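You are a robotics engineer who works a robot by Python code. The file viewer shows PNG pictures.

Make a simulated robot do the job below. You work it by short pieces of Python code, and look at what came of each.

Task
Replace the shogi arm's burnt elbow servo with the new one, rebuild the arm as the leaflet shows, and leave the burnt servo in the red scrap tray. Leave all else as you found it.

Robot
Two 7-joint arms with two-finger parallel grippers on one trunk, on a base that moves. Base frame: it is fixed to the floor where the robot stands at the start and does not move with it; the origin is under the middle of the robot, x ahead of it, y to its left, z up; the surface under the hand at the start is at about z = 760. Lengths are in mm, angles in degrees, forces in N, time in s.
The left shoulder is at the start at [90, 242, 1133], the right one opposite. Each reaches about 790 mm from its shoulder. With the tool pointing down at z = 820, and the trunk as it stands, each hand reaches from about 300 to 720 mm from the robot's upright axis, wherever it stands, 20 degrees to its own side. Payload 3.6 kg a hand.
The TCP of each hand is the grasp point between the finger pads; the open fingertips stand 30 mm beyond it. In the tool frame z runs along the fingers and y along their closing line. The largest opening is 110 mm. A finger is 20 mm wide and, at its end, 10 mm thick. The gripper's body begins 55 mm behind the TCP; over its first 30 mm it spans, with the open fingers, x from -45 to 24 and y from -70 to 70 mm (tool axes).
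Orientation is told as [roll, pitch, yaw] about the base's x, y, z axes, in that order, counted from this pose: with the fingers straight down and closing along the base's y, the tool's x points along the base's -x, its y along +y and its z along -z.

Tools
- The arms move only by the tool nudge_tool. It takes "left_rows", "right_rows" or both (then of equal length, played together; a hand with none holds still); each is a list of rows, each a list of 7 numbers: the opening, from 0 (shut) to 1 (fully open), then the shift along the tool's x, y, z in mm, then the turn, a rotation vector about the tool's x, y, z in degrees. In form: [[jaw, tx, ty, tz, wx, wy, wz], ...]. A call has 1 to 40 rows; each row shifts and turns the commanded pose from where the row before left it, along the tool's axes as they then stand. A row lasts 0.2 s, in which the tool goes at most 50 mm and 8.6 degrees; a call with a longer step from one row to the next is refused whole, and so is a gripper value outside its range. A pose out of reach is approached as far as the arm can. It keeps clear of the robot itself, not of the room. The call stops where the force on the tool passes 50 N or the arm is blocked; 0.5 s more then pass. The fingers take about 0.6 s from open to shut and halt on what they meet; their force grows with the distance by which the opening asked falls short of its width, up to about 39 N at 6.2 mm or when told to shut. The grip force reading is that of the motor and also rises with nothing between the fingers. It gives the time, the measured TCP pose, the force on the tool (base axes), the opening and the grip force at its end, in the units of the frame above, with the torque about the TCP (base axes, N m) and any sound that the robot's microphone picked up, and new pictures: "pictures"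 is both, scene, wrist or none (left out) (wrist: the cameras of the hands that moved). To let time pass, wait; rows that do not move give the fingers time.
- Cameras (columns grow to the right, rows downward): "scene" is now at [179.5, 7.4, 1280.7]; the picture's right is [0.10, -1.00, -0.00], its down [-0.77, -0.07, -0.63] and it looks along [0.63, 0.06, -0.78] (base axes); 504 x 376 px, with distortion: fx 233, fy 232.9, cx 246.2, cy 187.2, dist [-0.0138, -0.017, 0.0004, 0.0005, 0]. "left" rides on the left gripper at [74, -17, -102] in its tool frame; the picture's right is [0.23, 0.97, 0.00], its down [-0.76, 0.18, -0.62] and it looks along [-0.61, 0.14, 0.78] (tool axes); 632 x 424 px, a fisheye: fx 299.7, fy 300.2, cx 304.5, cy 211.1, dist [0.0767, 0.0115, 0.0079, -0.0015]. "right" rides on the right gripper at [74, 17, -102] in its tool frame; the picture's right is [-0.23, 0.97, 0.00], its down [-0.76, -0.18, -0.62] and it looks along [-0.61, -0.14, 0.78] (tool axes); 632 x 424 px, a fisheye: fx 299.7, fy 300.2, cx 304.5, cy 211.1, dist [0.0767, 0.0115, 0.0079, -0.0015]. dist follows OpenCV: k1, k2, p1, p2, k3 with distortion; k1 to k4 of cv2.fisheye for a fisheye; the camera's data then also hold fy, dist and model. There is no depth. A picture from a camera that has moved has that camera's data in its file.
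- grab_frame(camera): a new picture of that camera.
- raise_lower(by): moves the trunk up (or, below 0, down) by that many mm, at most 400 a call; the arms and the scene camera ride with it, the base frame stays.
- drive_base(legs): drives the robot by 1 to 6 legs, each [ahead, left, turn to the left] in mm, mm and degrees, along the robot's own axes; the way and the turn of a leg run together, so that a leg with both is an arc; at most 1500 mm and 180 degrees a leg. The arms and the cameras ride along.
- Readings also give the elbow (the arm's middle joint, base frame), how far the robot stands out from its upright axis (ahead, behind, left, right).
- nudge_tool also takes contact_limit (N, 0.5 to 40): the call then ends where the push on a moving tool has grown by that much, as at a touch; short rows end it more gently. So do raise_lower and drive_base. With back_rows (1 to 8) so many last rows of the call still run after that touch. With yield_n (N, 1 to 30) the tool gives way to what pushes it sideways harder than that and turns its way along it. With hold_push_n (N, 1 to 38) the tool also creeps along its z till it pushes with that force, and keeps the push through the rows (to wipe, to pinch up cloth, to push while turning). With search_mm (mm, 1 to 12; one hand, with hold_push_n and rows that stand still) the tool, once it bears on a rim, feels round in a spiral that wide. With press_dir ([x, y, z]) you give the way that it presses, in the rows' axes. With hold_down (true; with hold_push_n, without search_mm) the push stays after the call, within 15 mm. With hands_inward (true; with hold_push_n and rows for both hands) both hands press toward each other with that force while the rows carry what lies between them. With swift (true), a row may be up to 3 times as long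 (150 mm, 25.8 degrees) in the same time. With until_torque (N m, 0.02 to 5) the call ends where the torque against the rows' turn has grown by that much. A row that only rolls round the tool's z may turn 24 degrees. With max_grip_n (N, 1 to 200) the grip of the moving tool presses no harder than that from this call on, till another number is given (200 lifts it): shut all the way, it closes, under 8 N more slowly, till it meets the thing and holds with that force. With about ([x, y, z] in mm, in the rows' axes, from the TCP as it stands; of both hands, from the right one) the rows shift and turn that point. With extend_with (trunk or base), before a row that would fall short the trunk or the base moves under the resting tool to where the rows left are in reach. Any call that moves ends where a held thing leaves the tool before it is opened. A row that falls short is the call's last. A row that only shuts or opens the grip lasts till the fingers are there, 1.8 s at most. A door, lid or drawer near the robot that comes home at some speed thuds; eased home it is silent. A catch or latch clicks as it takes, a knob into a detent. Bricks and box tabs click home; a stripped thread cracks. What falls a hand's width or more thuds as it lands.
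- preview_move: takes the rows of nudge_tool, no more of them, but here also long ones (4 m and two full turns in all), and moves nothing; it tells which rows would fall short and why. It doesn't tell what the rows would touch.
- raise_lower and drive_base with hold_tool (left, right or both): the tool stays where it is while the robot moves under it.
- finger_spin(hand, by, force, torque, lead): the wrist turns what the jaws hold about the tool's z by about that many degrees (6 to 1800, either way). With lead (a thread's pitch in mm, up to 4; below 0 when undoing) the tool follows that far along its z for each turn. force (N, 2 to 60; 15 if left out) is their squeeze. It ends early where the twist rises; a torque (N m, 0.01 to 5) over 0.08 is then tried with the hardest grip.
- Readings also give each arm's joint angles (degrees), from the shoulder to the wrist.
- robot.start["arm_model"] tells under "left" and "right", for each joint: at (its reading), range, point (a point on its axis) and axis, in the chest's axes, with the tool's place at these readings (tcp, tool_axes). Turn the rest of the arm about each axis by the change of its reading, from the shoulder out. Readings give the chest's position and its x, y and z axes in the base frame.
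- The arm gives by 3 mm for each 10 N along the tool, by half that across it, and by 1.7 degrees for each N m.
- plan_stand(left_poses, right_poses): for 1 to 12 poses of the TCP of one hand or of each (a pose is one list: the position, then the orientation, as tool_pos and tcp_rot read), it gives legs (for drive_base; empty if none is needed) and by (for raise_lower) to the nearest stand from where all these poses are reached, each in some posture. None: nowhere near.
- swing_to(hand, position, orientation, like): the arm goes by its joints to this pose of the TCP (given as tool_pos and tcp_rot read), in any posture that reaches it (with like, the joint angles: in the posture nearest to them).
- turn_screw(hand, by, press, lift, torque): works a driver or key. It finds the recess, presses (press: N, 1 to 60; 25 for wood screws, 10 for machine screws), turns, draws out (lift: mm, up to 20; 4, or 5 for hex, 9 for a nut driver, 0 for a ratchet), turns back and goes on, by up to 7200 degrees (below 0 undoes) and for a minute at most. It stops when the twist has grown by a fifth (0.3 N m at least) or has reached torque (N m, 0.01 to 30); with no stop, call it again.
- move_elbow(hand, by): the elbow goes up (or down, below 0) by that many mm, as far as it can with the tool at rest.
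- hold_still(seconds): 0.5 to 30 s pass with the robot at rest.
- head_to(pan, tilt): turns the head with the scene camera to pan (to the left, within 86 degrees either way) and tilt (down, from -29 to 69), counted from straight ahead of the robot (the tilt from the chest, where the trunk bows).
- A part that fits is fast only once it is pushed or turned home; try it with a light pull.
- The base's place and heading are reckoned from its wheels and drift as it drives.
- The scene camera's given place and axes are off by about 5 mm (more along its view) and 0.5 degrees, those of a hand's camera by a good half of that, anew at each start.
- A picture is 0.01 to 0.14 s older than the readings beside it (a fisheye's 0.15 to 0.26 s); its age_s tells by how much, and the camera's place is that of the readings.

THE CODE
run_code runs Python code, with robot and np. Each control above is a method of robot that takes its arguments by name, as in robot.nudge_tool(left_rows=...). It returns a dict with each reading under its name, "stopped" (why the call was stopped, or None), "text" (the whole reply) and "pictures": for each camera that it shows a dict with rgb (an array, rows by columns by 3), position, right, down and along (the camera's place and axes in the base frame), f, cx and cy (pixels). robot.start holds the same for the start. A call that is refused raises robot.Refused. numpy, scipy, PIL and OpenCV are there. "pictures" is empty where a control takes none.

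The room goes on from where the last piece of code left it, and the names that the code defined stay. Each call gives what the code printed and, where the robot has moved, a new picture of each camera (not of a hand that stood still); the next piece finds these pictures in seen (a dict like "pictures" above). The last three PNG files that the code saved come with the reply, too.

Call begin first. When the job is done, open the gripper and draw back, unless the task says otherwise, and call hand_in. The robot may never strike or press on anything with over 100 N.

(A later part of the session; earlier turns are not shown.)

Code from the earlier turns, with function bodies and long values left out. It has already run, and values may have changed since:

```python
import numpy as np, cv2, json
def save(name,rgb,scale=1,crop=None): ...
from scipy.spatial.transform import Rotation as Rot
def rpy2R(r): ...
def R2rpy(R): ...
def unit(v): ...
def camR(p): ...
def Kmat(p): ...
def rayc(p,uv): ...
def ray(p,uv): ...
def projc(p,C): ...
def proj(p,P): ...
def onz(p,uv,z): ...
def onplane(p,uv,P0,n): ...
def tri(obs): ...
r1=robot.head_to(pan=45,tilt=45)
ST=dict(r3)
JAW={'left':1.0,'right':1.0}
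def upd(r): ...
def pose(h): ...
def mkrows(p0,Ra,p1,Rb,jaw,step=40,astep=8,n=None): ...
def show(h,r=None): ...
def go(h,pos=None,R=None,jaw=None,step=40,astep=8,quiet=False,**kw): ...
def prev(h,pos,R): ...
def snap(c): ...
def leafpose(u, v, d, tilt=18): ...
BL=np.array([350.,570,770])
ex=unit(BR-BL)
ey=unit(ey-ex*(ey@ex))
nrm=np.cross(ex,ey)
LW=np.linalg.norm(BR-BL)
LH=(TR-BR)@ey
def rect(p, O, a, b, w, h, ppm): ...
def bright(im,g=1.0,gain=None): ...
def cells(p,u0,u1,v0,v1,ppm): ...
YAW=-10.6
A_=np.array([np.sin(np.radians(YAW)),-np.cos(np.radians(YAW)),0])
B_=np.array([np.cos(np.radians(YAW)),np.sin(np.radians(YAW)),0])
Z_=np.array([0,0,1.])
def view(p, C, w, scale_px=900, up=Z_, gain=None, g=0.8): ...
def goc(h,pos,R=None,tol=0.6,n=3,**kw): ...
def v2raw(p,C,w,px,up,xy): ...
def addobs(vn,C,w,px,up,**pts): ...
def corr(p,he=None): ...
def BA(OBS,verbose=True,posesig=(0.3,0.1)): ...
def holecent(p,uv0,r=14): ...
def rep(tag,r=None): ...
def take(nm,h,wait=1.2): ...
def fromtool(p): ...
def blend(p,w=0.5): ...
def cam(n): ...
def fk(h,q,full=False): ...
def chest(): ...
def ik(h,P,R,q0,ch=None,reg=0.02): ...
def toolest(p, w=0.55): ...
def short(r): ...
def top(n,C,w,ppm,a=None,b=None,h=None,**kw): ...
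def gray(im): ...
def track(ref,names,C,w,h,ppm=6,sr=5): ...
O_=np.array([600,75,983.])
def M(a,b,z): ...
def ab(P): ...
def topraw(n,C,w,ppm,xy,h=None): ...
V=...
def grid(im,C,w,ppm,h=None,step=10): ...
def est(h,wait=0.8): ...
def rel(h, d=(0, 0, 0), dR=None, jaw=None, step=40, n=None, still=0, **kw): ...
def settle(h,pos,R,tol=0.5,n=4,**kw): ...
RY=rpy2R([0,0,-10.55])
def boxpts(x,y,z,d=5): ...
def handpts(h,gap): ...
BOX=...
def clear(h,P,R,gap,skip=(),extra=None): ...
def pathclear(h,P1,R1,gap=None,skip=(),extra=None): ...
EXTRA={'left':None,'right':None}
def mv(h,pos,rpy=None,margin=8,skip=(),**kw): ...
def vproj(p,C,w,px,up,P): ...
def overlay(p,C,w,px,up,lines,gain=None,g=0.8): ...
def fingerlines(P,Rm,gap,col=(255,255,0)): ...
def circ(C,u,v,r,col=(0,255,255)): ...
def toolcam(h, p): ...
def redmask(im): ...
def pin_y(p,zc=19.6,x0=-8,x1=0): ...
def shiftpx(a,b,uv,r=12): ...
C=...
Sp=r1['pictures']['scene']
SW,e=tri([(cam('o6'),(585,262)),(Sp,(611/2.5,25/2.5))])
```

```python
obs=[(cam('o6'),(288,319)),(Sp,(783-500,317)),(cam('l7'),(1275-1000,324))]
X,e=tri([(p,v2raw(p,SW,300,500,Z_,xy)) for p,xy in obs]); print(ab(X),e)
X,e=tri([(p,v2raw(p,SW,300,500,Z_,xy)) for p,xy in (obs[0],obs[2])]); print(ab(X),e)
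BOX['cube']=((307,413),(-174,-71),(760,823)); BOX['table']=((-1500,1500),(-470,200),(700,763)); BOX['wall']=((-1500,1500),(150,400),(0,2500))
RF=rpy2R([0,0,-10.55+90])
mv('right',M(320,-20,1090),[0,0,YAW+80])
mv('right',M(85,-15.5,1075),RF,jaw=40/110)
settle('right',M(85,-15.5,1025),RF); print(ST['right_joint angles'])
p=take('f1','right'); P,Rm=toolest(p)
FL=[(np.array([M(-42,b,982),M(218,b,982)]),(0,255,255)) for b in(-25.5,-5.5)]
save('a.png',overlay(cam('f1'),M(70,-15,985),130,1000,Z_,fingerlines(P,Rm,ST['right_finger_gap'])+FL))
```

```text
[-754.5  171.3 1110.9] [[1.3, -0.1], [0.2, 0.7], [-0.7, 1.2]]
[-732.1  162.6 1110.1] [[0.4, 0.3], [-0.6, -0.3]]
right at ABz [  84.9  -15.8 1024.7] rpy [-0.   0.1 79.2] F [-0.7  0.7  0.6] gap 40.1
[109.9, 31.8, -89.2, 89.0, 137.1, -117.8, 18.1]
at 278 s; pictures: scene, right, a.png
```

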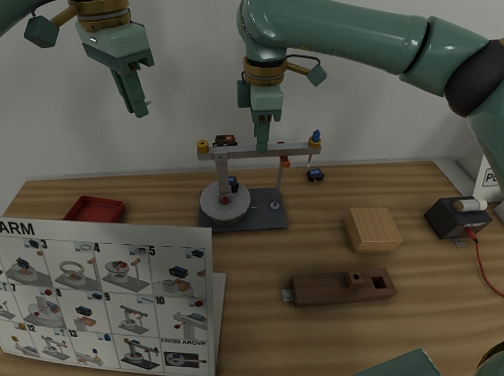

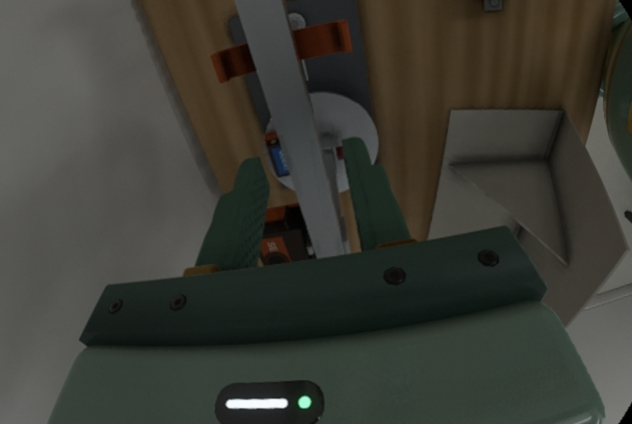

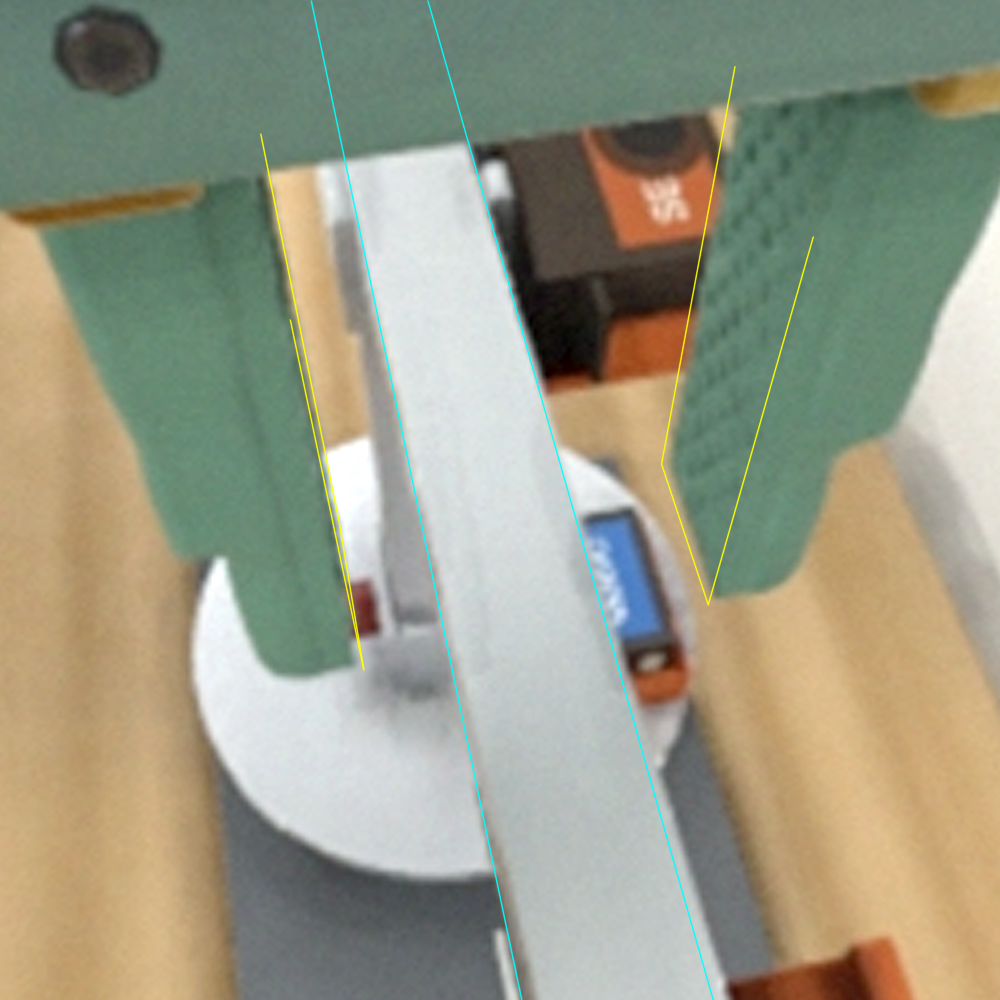

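```python
BOX['wall']=((-1500,1500),(160,400),(0,2500))
def armclear(h,P,R):
    q,e=ik(h,P,R,np.array(ST[h+'_joint angles'])); c,Rc=chest(); _,_,pts=fk(h,q,True); pts=[Rc@p+c for p in pts]
    W=np.vstack([np.linspace(pts[1],pts[3],12),np.linspace(pts[3],pts[5],12)])
    d=W-BL; Q=np.stack([d@ex,d@ey,d@nrm],1); e_=np.maximum(np.array([-10,0,-12])-Q,Q-np.array([LW+8,LH+8,6]))
    d=W-O_; Q=np.stack([d@A_,d@B_,W[:,2]],1); b=np.array([(-45,220),(-30,38),(760,1018)]); e2=np.maximum(b[:,0]-Q,Q-b[:,1])
    return dict(leaflet=round(np.min(np.linalg.norm(np.maximum(e_,0),axis=1))-60),model=round(np.min(np.linalg.norm(np.maximum(e2,0),axis=1))-60),q=q.round(0).tolist(),err=round(e,1))
P=M(-95,-45,1040); R=rpy2R([0,-25,YAW-45])
print(pathclear('left',P,R,extra=EXTRA['left']),armclear('left',P,R))
mv('left',P,R,margin=20)
def bar_y(p,zt,h='right',xs=(20,60)):
    # the forearm top's two edges across the tool, at two places along it
    q=toolcam(h,p); out=[]
    for x in xs:
        im=rect(q,np.array([x+4,20.,zt]),np.array([0,-1.,0]),np.array([-1.,0,0]),40,8,10).astype(float); out.append(im)
    return out
r=rel('right',M(85,-15.5,995)-toolest(V['f1'])[0],step=5,contact_limit=3); show('right',r)
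p=take('f2','right'); P,Rm=toolest(p); print(ab(P),R2rpy(Rm)); take('w1','left')
q=toolcam('right',p)
im=bright(rect(q,np.array([70,25.,13]),np.array([0,-1.,0]),np.array([-1.,0,0]),50,130,8)).copy()
for y in(-10,0,10): cv2.line(im,(int((25-y)*8),0),(int((25-y)*8),im.shape[0]),(255,0,255),1)
save('a.png',im)
save('b.png',view(cam('w1'),M(10,-15,975),120,900,Z_))
```

```text
[(31.9, 'weight'), (45.9, 'leaflet'), (46.3, 'forearm')] {'leaflet': 9, 'model': 173, 'q': [89.0, 21.0, -60.0, 95.0, 111.0, -112.0, 49.0], 'err': np.float64(0.0)}
right t 281.0 pos [568.9  -7.3 993.1] rot [ 0.1  0.1 79.7] F [0.6 0.  0.1] T [-0.03, 0.01, 0.04] gap 40.1 gf 0.1 | stopped: None
   > right joints allow a turn about the tool's z of: [190.0, -220.0]
[ 85.8 -14.5 995.3] [-0.   0.1 79.8]
at 283 s; pictures: scene, right, left, a.png, b.png
```

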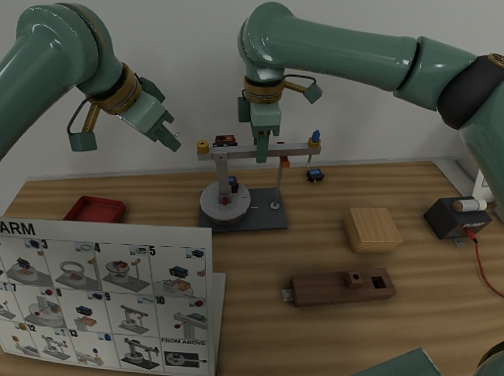

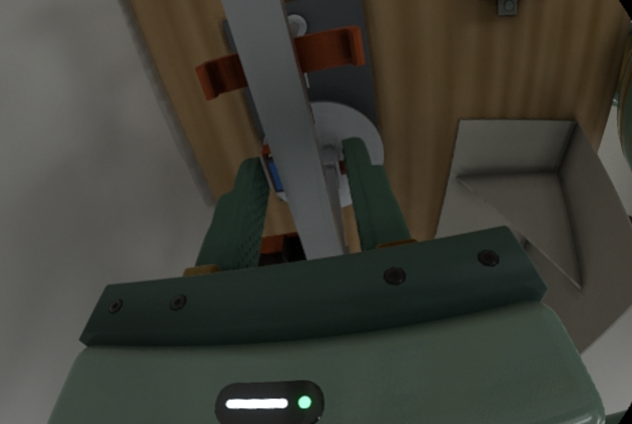

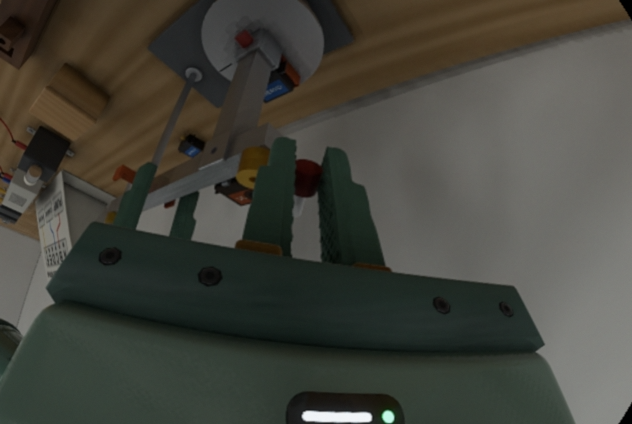

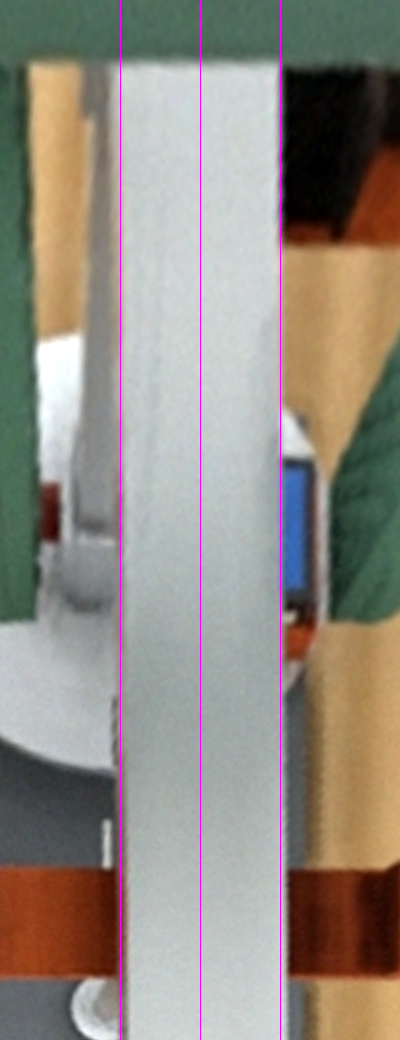

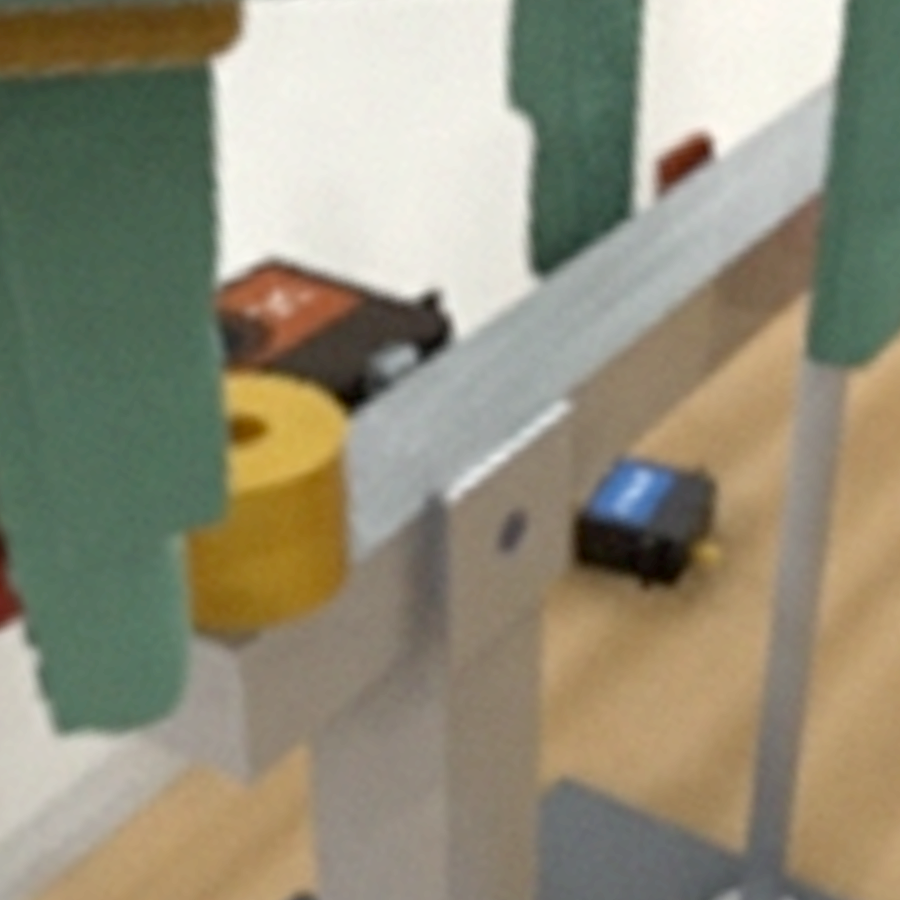

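```python
def linkclear(h):
    c,Rc=chest(); _,_,pts=fk(h,ST[h+'_joint angles'],True); pts=[Rc@p+c for p in pts]
    W=np.vstack([np.linspace(pts[1],pts[3],12),np.linspace(pts[3],pts[5],12)])
    d=W-BL; Q=np.stack([d@ex,d@ey,d@nrm],1); e_=np.maximum(np.array([-10,0,-12])-Q,Q-np.array([LW+8,LH+8,6]))
    return round(np.min(np.linalg.norm(np.maximum(e_,0),axis=1))-60),ST[h+'_elbow'],ST[h+'_joint angles']
print(linkclear('left'))
r=upd(robot.move_elbow(hand='left',by=50)); print(linkclear('left'),r['stopped'])
rel('right',dR=Rot.from_euler('z',0.35,degrees=True).as_matrix())
def barfit(p,zt=13,x0=-45,x1=65):
    q=toolcam('right',p); im=rect(q,np.array([x1,25.,zt]),np.array([0,-1.,0]),np.array([-1.,0,0]),50,x1-x0,8).astype(float)
    g_=cv2.GaussianBlur(im[...,2],(0,0),2); gx=np.gradient(g_,axis=1); rows=np.arange(4,g_.shape[0],8)
    yr=np.array([25-(250+np.argmin(gx[r_,250:310]))/8 for r_ in rows]); x=x0+rows/8
    ok=np.ones(len(x),bool)
    for i in range(4):
        c=np.polyfit(x[ok],yr[ok],1); ok=np.abs(np.polyval(c,x)-yr)<max(0.25,np.percentile(np.abs(np.polyval(c,x)-yr),60))
    return round(c[1]+10,2),round(np.degrees(c[0]),2)
print('before',barfit(V['f2'])); p=take('f3','right'); print(barfit(p),ab(toolest(p)[0]),R2rpy(toolest(p)[1]))
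take('w2','left')
r=upd(robot.hold_still(seconds=3)); FR0=np.array(ST['right_force']); TR0=np.array(ST['right_torque']); print('free',FR0,TR0)
r=rel('right',jaw=0,still=8,max_grip_n=7); show('right',r)
r=rel('right',jaw=0,still=4,max_grip_n=200); show('right',r)
r=upd(robot.hold_still(seconds=2)); show('right',r)
p=take('f4','right'); FORE0=toolest(p); print(barfit(p),ab(FORE0[0]),R2rpy(FORE0[1])); take('w3','left')
save('b.png',np.hstack([view(cam(n),M(10,-15,975),100,750,Z_) for n in('w2','w3')]))
```

```text
(5, [409.7, 473.8, 1082.5], [87.5, 19.9, -58.4, 95.5, 109.9, -113.8, 49.8])
(44, [411.5, 491.6, 1132.6], [98.2, 24.2, -72.9, 95.6, 112.2, -98.4, 45.2]) None
before (np.float64(-0.32), np.float64(-0.47))
(np.float64(-0.33), np.float64(-0.47)) [ 85.8 -14.5 995.3] [-0.   0.1 79.8]
free [-0.6  0.7 -0.2] [ 0.  -0.  -0.1]
right t 293.4 pos [569.5  -7.1 995.2] rot [ 0.1 -0.2 79.8] F [-1.5 -0.5  2.1] T [-0.01, 0.02, -0.04] gap 19.8 gf 8.1 | stopped: None
   > right joints allow a turn about the tool's z of: [190.0, -220.0]
right t 294.5 pos [569.3  -7.  995.2] rot [ 0.1 -0.2 79.9] F [-0.1 -1.1  1.2] T [0.01, -0.01, 0.06] gap 19.6 gf 38.0 | stopped: None
   > right joints allow a turn about the tool's z of: [190.0, -220.0]
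right t 296.5 pos [569.2  -7.  995.2] rot [ 0.1 -0.2 79.9] F [ 1.1 -0.8  1.7] T [0.0, -0.05, 0.01] gap 19.6 gf 38.9 | stopped: None
(np.float64(0.17), np.float64(-0.0)) [ 85.6 -14.8 995.4] [ 0.1 -0.2 79.9]
at 299 s; pictures: scene, right, b.png
```

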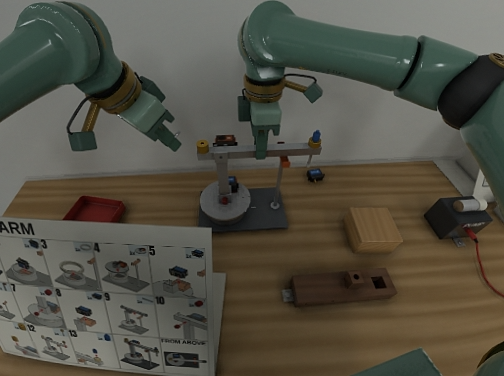

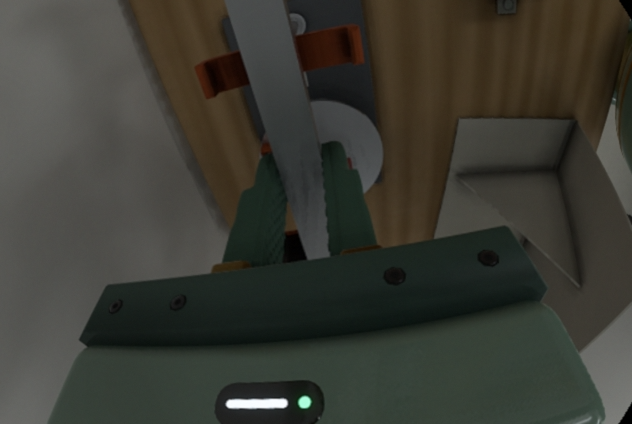

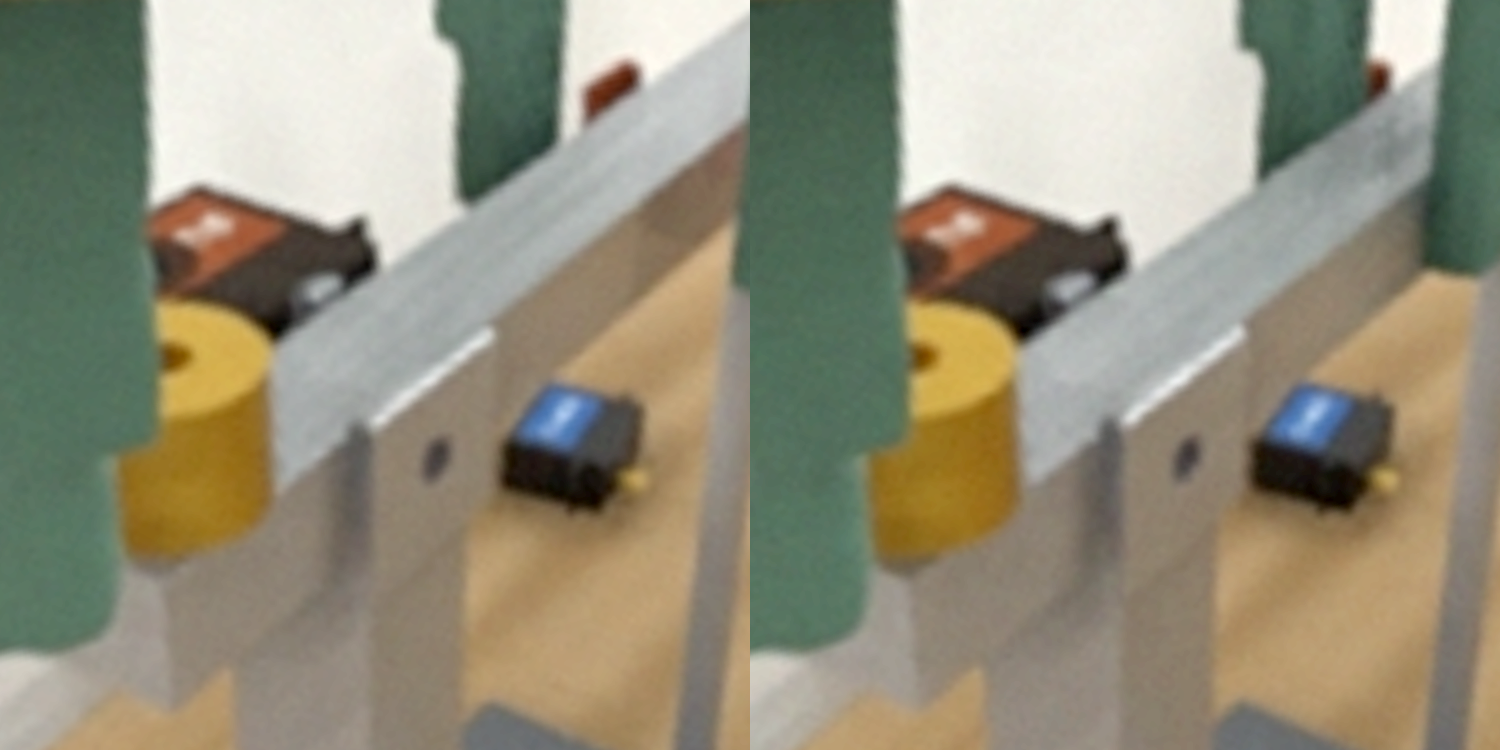

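```python
def fl(t): return [round(float(x),2) for x in t]
FLOG=[]
def FAB(h):
    F=np.array(ST[h+'_force']); T=np.array(ST[h+'_torque']); return 'F',fl([F@A_,F@B_,F[2]]),'T',fl([T@A_,T@B_,T[2]])
uvS=proj(cam('w3'),M(22,21,983))[0]; uvK=proj(cam('w3'),M(10,-28,980))[0]
for d in (2,2,3,4,4,5,5):
    r=rel('right',[0,0,d],step=1.0,contact_limit=7)
    p=take('_right','right',1.2); o=take('_l','left',0.5)
    print(r['stopped'],ab(toolest(p)[0]),*FAB('right'),'servo',fl(shiftpx(V['w3'],o,uvS,6)))
    FLOG.append((p,o))
    if r['stopped']: break
save('b.png',np.vstack([np.hstack([view(cam(o),M(10,-15,980),100,500,Z_) for p,o in FLOG[-6:][i:i+3]]) for i in(0,3)]) if len(FLOG)>=6 else view(cam(o),M(10,-15,980),100,800,Z_))
```

```text
None [ 85.7 -14.2 996.1] F [-0.33, 0.14, -3.2] T [-0.0, 0.02, -0.01] servo [0.5, 0.25, 0.92]
None [ 84.8 -14.1 997.9] F [-0.34, 0.75, -1.6] T [-0.01, -0.02, -0.03] servo [0.5, 0.25, 0.94]
None [  84.2  -15.1 1000.3] F [0.29, 1.17, -2.4] T [0.01, 0.0, -0.05] servo [0.0, 0.0, 0.99]
None [  86.2  -14.7 1004.5] F [-0.24, -0.35, -1.8] T [-0.03, -0.02, 0.02] servo [0.0, 0.25, 0.76]
None [  85.1  -14.  1008.8] F [0.26, -0.87, -3.1] T [-0.01, 0.02, 0.0] servo [-1.5, -0.25, 0.7]
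None [  85.6  -13.9 1013.5] F [-0.07, -0.72, -1.9] T [0.01, 0.02, -0.01] servo [0.5, 4.5, 0.62]
None [  85.5  -16.  1017.9] F [-0.14, -0.33, -2.2] T [0.01, 0.02, 0.01] servo [-1.75, 8.0, 0.49]
at 318 s; pictures: scene, right, b.png
```

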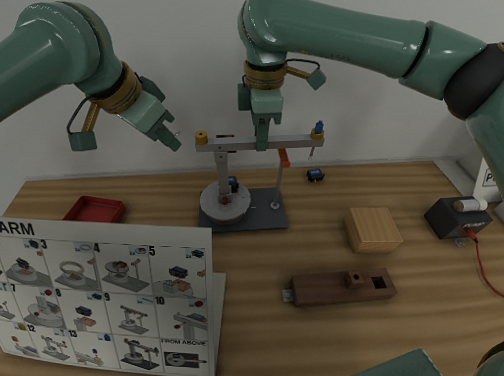

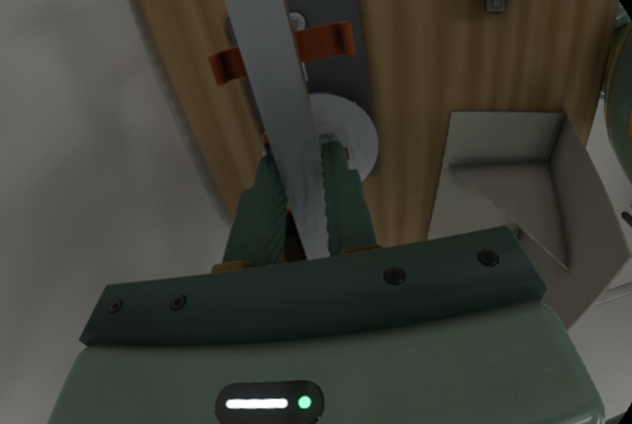

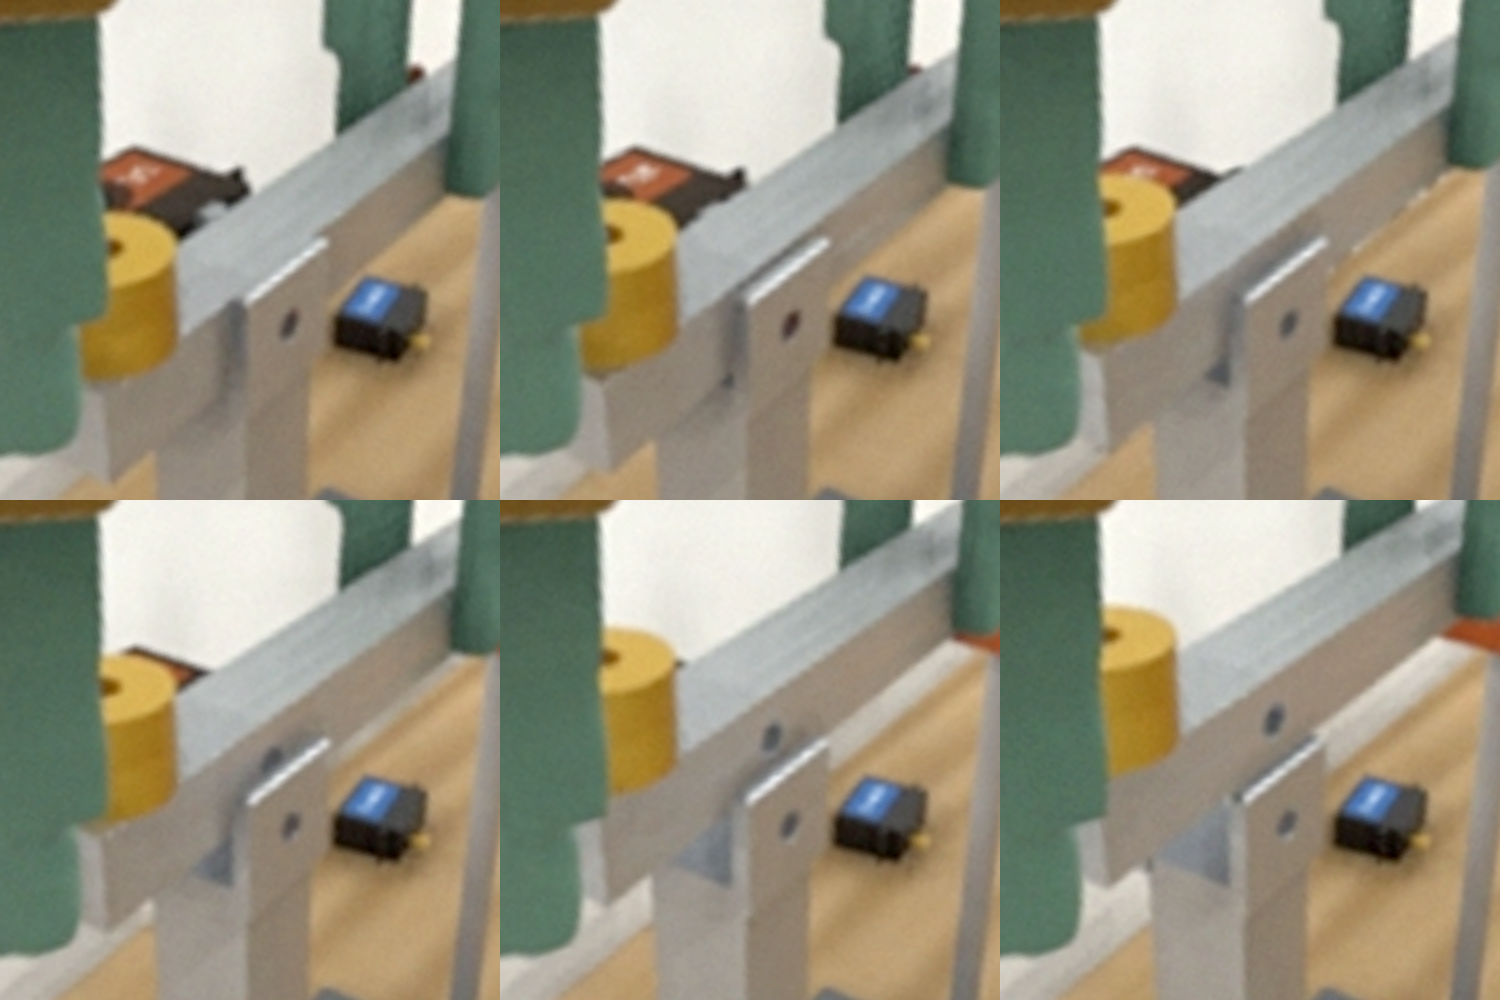

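```python
print('pump corner',ab(onz(cam('k3'),(142,195),763)),ab(onz(cam('k3'),(109,140),763)))
P0,Rg=FORE0
def M_pts(b,d=5):
    Q=boxpts(*b,d); return np.array([M(*q) for q in Q])
FOREPTS=np.vstack([(M_pts(BOX[k])-P0)@Rg for k in('forearm','weight','nozzle')])
FBOX={k:BOX.pop(k) for k in('forearm','weight','nozzle')}
EXTRA['right']=FOREPTS
RG=Rg.copy()
print(pathclear('right',M(85.6,-14.8,1065),RG,extra=FOREPTS))
mv('right',M(85.6,-14.8,1030),RG,margin=-2,step=4)
mv('right',M(85.6,-14.8,1068),RG,step=10); take('w4','left')
save('a.png',view(cam('w4'),M(10,-15,1000),130,900,Z_))
mv('right',M(360,-122,1060),RG,step=20)
mv('right',M(360,-122,885),RG,step=20); show('right')
r=upd(robot.hold_still(seconds=3)); print(*FAB('right'))
```

```text
pump corner [551.7 -69.5 763. ] [ 552.1 -145.7  763. ]
[(-0.9, 'fork'), (4.4, 'servo'), (9.2, 'cradle')]
right t 327.7 pos [ 414.7 -256.5  884.1] rot [ 0.1  0.  79.8] F [ 0.   0.7 -2.4] T [0.01, -0.02, -0.02] gap 19.6 gf 38.0 | stopped: None
F [0.79, 0.66, -2.0] T [-0.01, -0.0, 0.03]
at 331 s; pictures: scene, right, a.png
```

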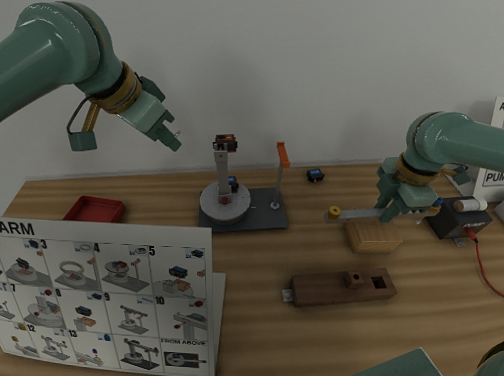

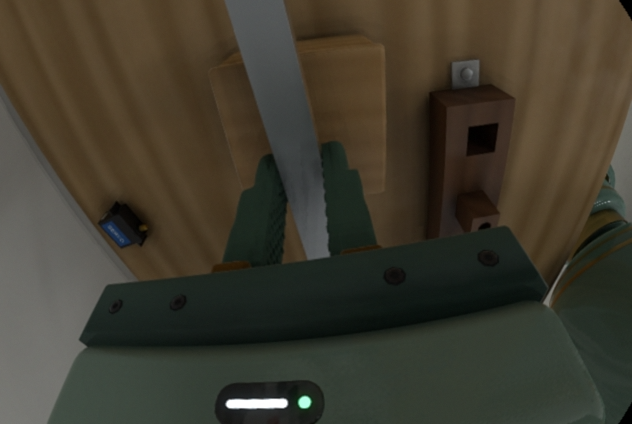

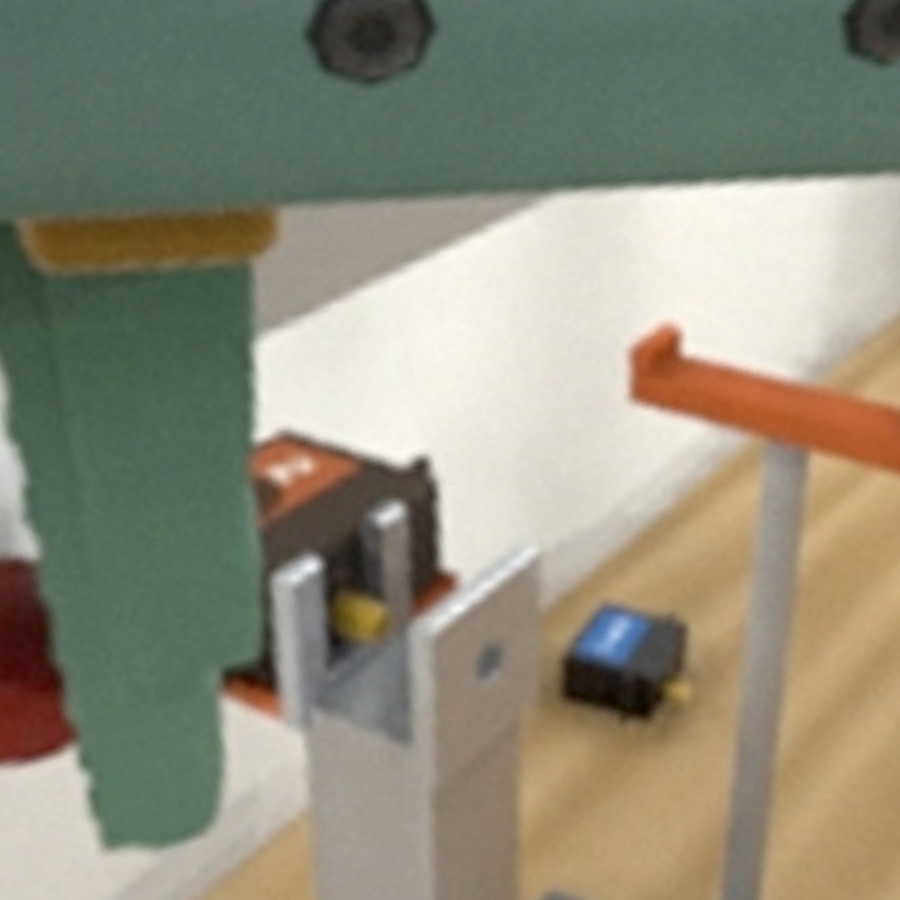

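```python
mv('right',M(360,-122,866),RG,step=8,margin=3)
r=rel('right',[0,0,-16],step=0.8,contact_limit=3); show('right',r)
r=upd(robot.hold_still(seconds=2)); print(*FAB('right'))
p=take('g1','right'); print(ab(toolest(p)[0]),R2rpy(toolest(p)[1]),barfit(p))
r=upd(robot.head_to(pan=-45,tilt=52)); save('a.png',view(r['pictures']['scene'],M(360,-122,835),330,1000,Z_))
```

```text
right t 335.3 pos [ 413.8 -255.9  857.4] rot [ 0.1 -0.1 79.9] F [ 0.3 -0.5  0. ] T [-0.02, -0.01, -0.03] gap 19.6 gf 37.8 | stopped: stopped in row 16 (right hand): the force on the tool changed by as much as was asked; the commanded pose now lies on the row's line, as far along as the tool got
   > right joints allow a turn about the tool's z of: [190.0, -150.0]
   > stopped in row 16 (right hand): the force on the tool changed by as much as was asked; the commanded pose now lies on the row's line, as far along as the tool got
F [-0.69, -0.13, -1.5] T [-0.01, -0.03, 0.03]
[ 360.  -121.2  858. ] [ 0.1 -0.2 79.8] (np.float64(0.26), np.float64(-0.09))
at 340 s; pictures: scene, right, a.png
```

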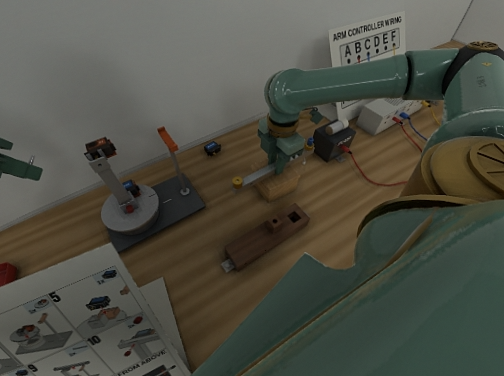

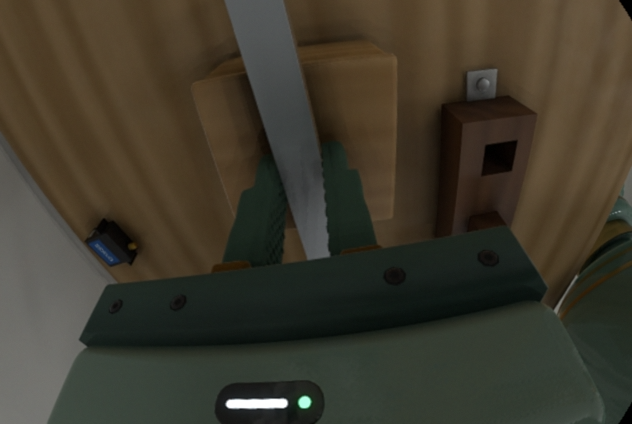

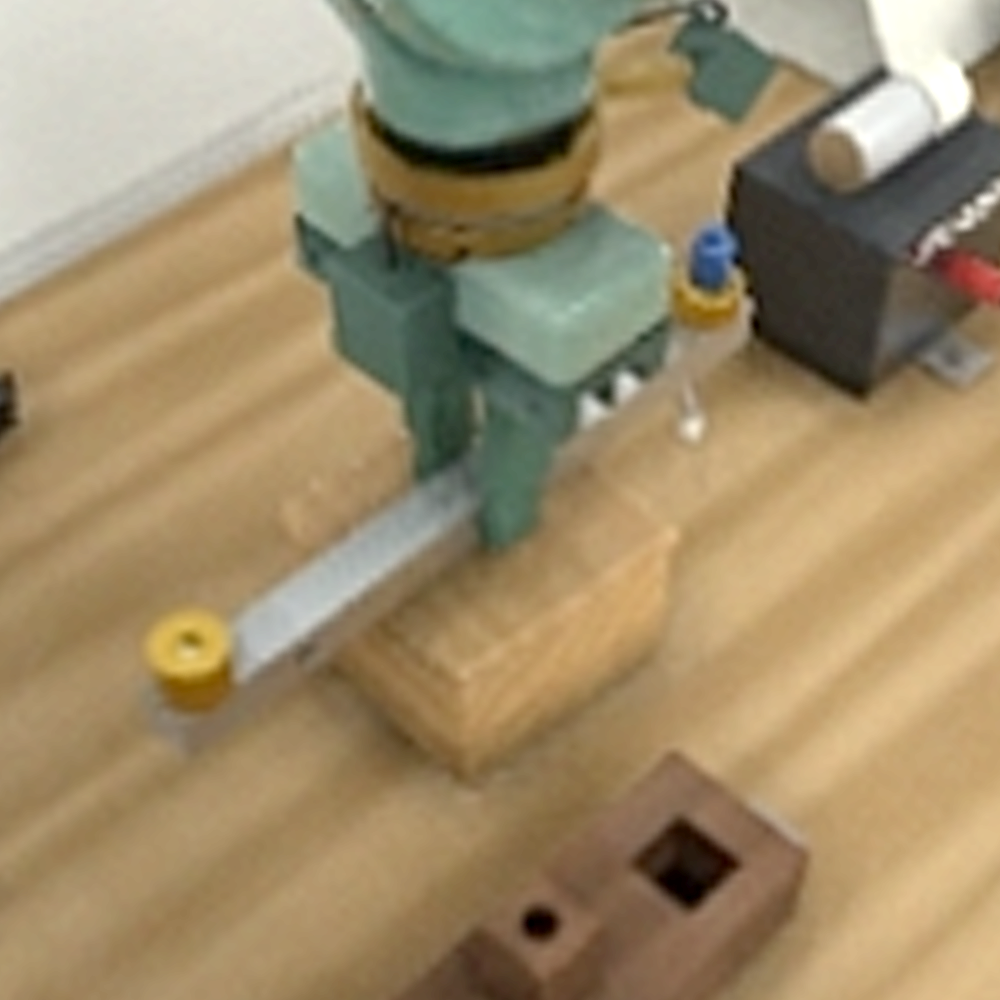

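```python
def meanF(h,n=4,sec=1.0):
    Fs=[];Ts=[]
    for i in range(n):
        upd(robot.hold_still(seconds=sec)); Fs.append(ST[h+'_force']); Ts.append(ST[h+'_torque'])
    F=np.mean(Fs,0); T=np.mean(Ts,0); return fl([F@A_,F@B_,F[2]]),fl([T@A_,T@B_,T[2]])
rel('right',[0,0,-0.8]); print(meanF('right'))
p=take('g2','right'); PARK=toolest(p); print(ab(PARK[0]),R2rpy(PARK[1]))
JAW['right']=24/110
r=upd(robot.nudge_tool(right_rows=[[j/110,0,0,0,0,0,0] for j in (16,18,20,22,26,32,40,40,40)])); JAW['right']=40/110; show('right',r)
p=take('g3','right'); print(ab(toolest(p)[0]),barfit(p))
EXTRA['right']=None
for k,b in FBOX.items():
    sh=ab(PARK[0])-ab(FORE0[0]); BOX['p'+k]=tuple((lo+s_,hi+s_) for (lo,hi),s_ in zip(b,sh))
mv('right',M(360,-121.5,890),RG,step=10,margin=2); take('g4','right')
mv('right',M(360,-121.5,960),RG); take('g5','right')
r=upd(robot.head_to(pan=-20,tilt=48))
```

```text
([-0.04, -0.21, -2.0], [0.01, -0.03, -0.01])
[ 359.5 -121.5  858. ] [ 0.1 -0.2 79.9]
right t 347.9 pos [ 414.2 -256.3  856.6] rot [ 0.1 -0.2 79.9] F [-0.1 -0.3 -0.5] T [0.04, 0.01, 0.02] gap 39.8 gf 0.0 | stopped: None
   > right joints allow a turn about the tool's z of: [190.0, -150.0]
[ 359.3 -120.9  856.7] (np.float64(0.24), np.float64(-0.13))
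at 355 s; pictures: scene, right
```

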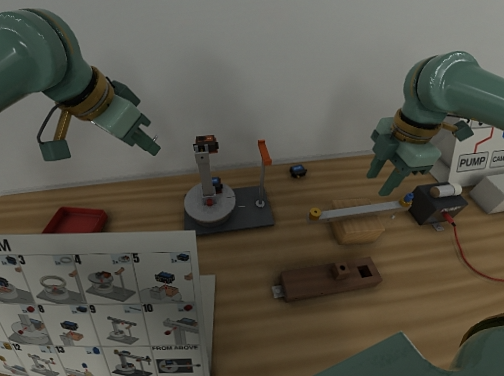

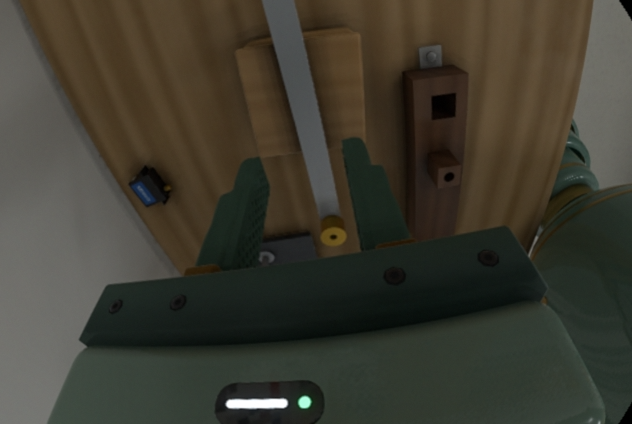

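```python
P=M(-115,5,1030); R=rpy2R([0,-25,YAW-45])
print(pathclear('left',P,R,extra=EXTRA['left']),armclear('left',P,R))
mv('left',P,R,margin=20); print(linkclear('left'))
mv('right',M(250,-60,1050),[0,0,YAW+80],jaw=1.0)
mv('right',M(90,15,1035),[0,-25,YAW+90]); take('b1','right')
mv('right',M(60,15,1060),[0,0,YAW+50])
mv('right',M(13.2,20,1050),RY,jaw=56/110); take('b2','right')
mv('right',M(13.2,50,1050),RY); take('b3','right'); take('w5','left')
save('a.png',np.hstack([view(cam(n),M(13,12,972),80,750,Z_) for n in('b1','w5')]))
C=M(10,5,983)
save('b.png',np.hstack([grid(top(n,C,80,9),C,80,9) for n in ('b2','b3')]))
```

```text
[(45.0, 'leaflet'), (65.5, 'fork'), (73.4, 'tabs')] {'leaflet': 30, 'model': 165, 'q': [96.0, 21.0, -71.0, 82.0, 111.0, -98.0, 33.0], 'err': np.float64(0.0)}
(31, [414.7, 477.0, 1122.8], [96.5, 20.7, -71.0, 81.3, 111.3, -97.9, 33.3])
at 368 s; pictures: scene, right, left, a.png, b.png
```

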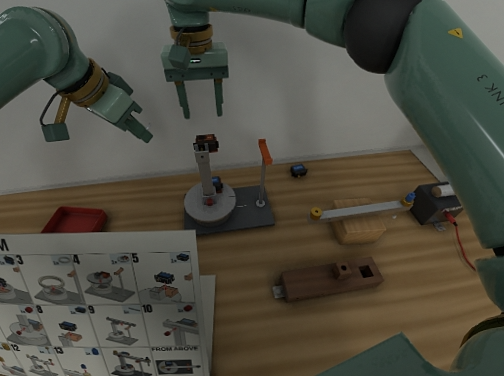

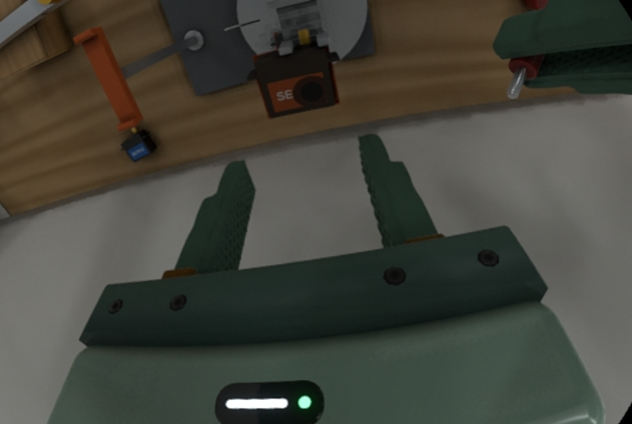

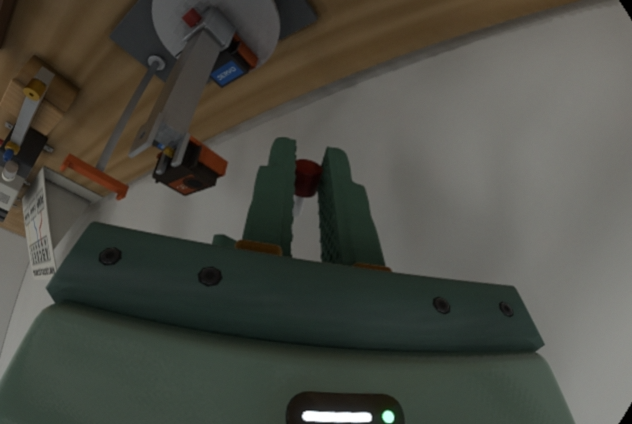

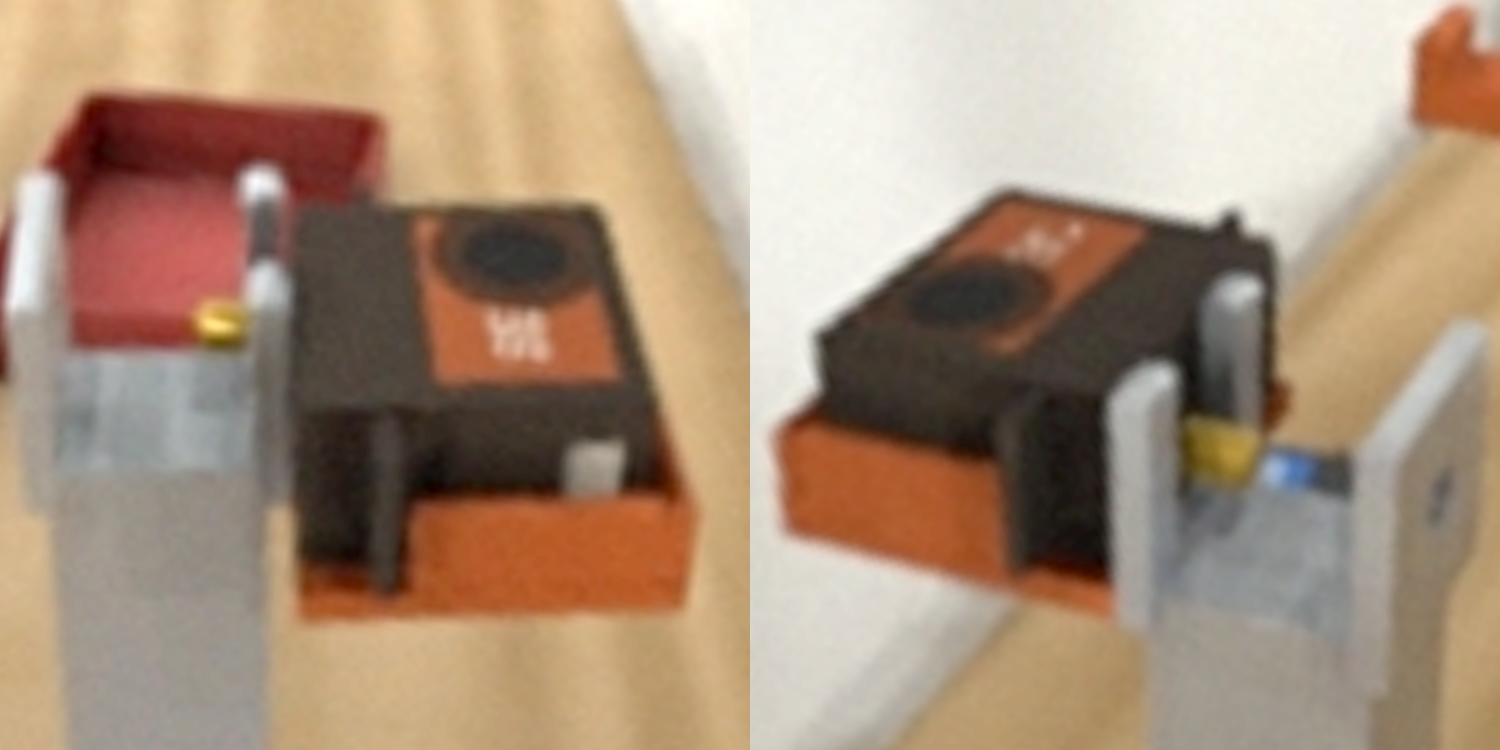

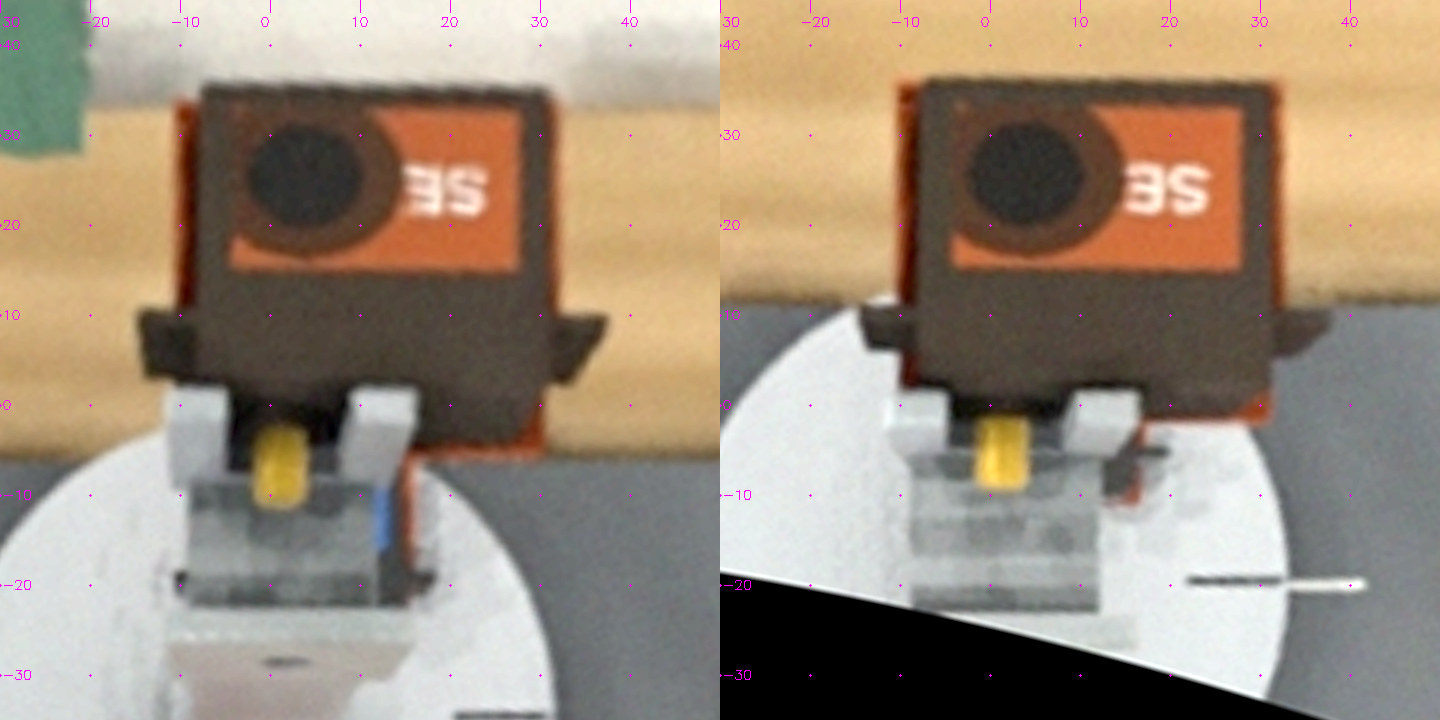

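```python
def tooltop(p,zt,x0=-30,x1=50,w=80,ppm=10,h='right',yc=0,marks=True):
    # plane z=zt of the tool frame; picture right = tool -y, picture up = tool -x
    q=toolcam(h,p); im=bright(rect(q,np.array([x1,yc+w/2,zt]),np.array([0,-1.,0]),np.array([-1.,0,0]),w,x1-x0,ppm),0.8).copy()
    if marks:
        for y in np.arange(np.ceil((yc-w/2)/10)*10,yc+w/2,10):
            u=int(round((yc+w/2-y)*ppm)); cv2.putText(im,'%d'%y,(u-8,14),0,0.45,(255,0,255),1)
            for x in np.arange(np.ceil(x0/10)*10,x1,10):
                v=int(round((x-x0)*ppm)); cv2.drawMarker(im,(u,v),(255,0,255),cv2.MARKER_CROSS,7,1)
        for x in np.arange(np.ceil(x0/10)*10,x1,10): cv2.putText(im,'%d'%x,(2,int((x-x0)*ppm)+4),0,0.45,(255,0,255),1)
    return im
BOX.update(fork=((-12,17),(-27.5,1),(950,984)),servo=((-8,32),(0.5,36.3),(962,983)),tabs=((-15,39),(8,10.5),(962,982)),cradle=((-11,35),(0,39.5),(958,973)))
mv('right',M(12,23.5,1025),RY,step=15)
settle('right',M(12,23.5,1020),RY,n=2); p=V['_right']; V['b4']=p
a=tooltop(p,toolest(p)[0][2]-982.7,ppm=9)
r=rel('right',M(12,23.5,1005)-toolest(p)[0],step=3,contact_limit=3); show('right',r)
p=take('b5','right'); print(ab(toolest(p)[0]),R2rpy(toolest(p)[1])); take('w6','left')
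save('a.png',np.hstack([a,tooltop(p,toolest(p)[0][2]-982.7,ppm=9)]))
save('b.png',view(cam('w6'),M(13,12,978),90,900,Z_))
```

```text
right at ABz [  12.    23.8 1019.9] rpy [  0.    0.2 -10.7] F [ 0.6 -0.1 -0.4] gap 56.5
right t 374.1 pos [ 619.1   59.6 1004.8] rot [  0.    0.2 -10.7] F [-0.6  0.4  0.5] T [0.01, 0.01, 0.05] gap 56.5 gf 0.0 | stopped: None
   > right joints allow a turn about the tool's z of: [100.0, -300.0]
[  10.9   23.8 1004.5] [ -0.    0.2 -10.7]
at 377 s; pictures: scene, right, a.png, b.png
```

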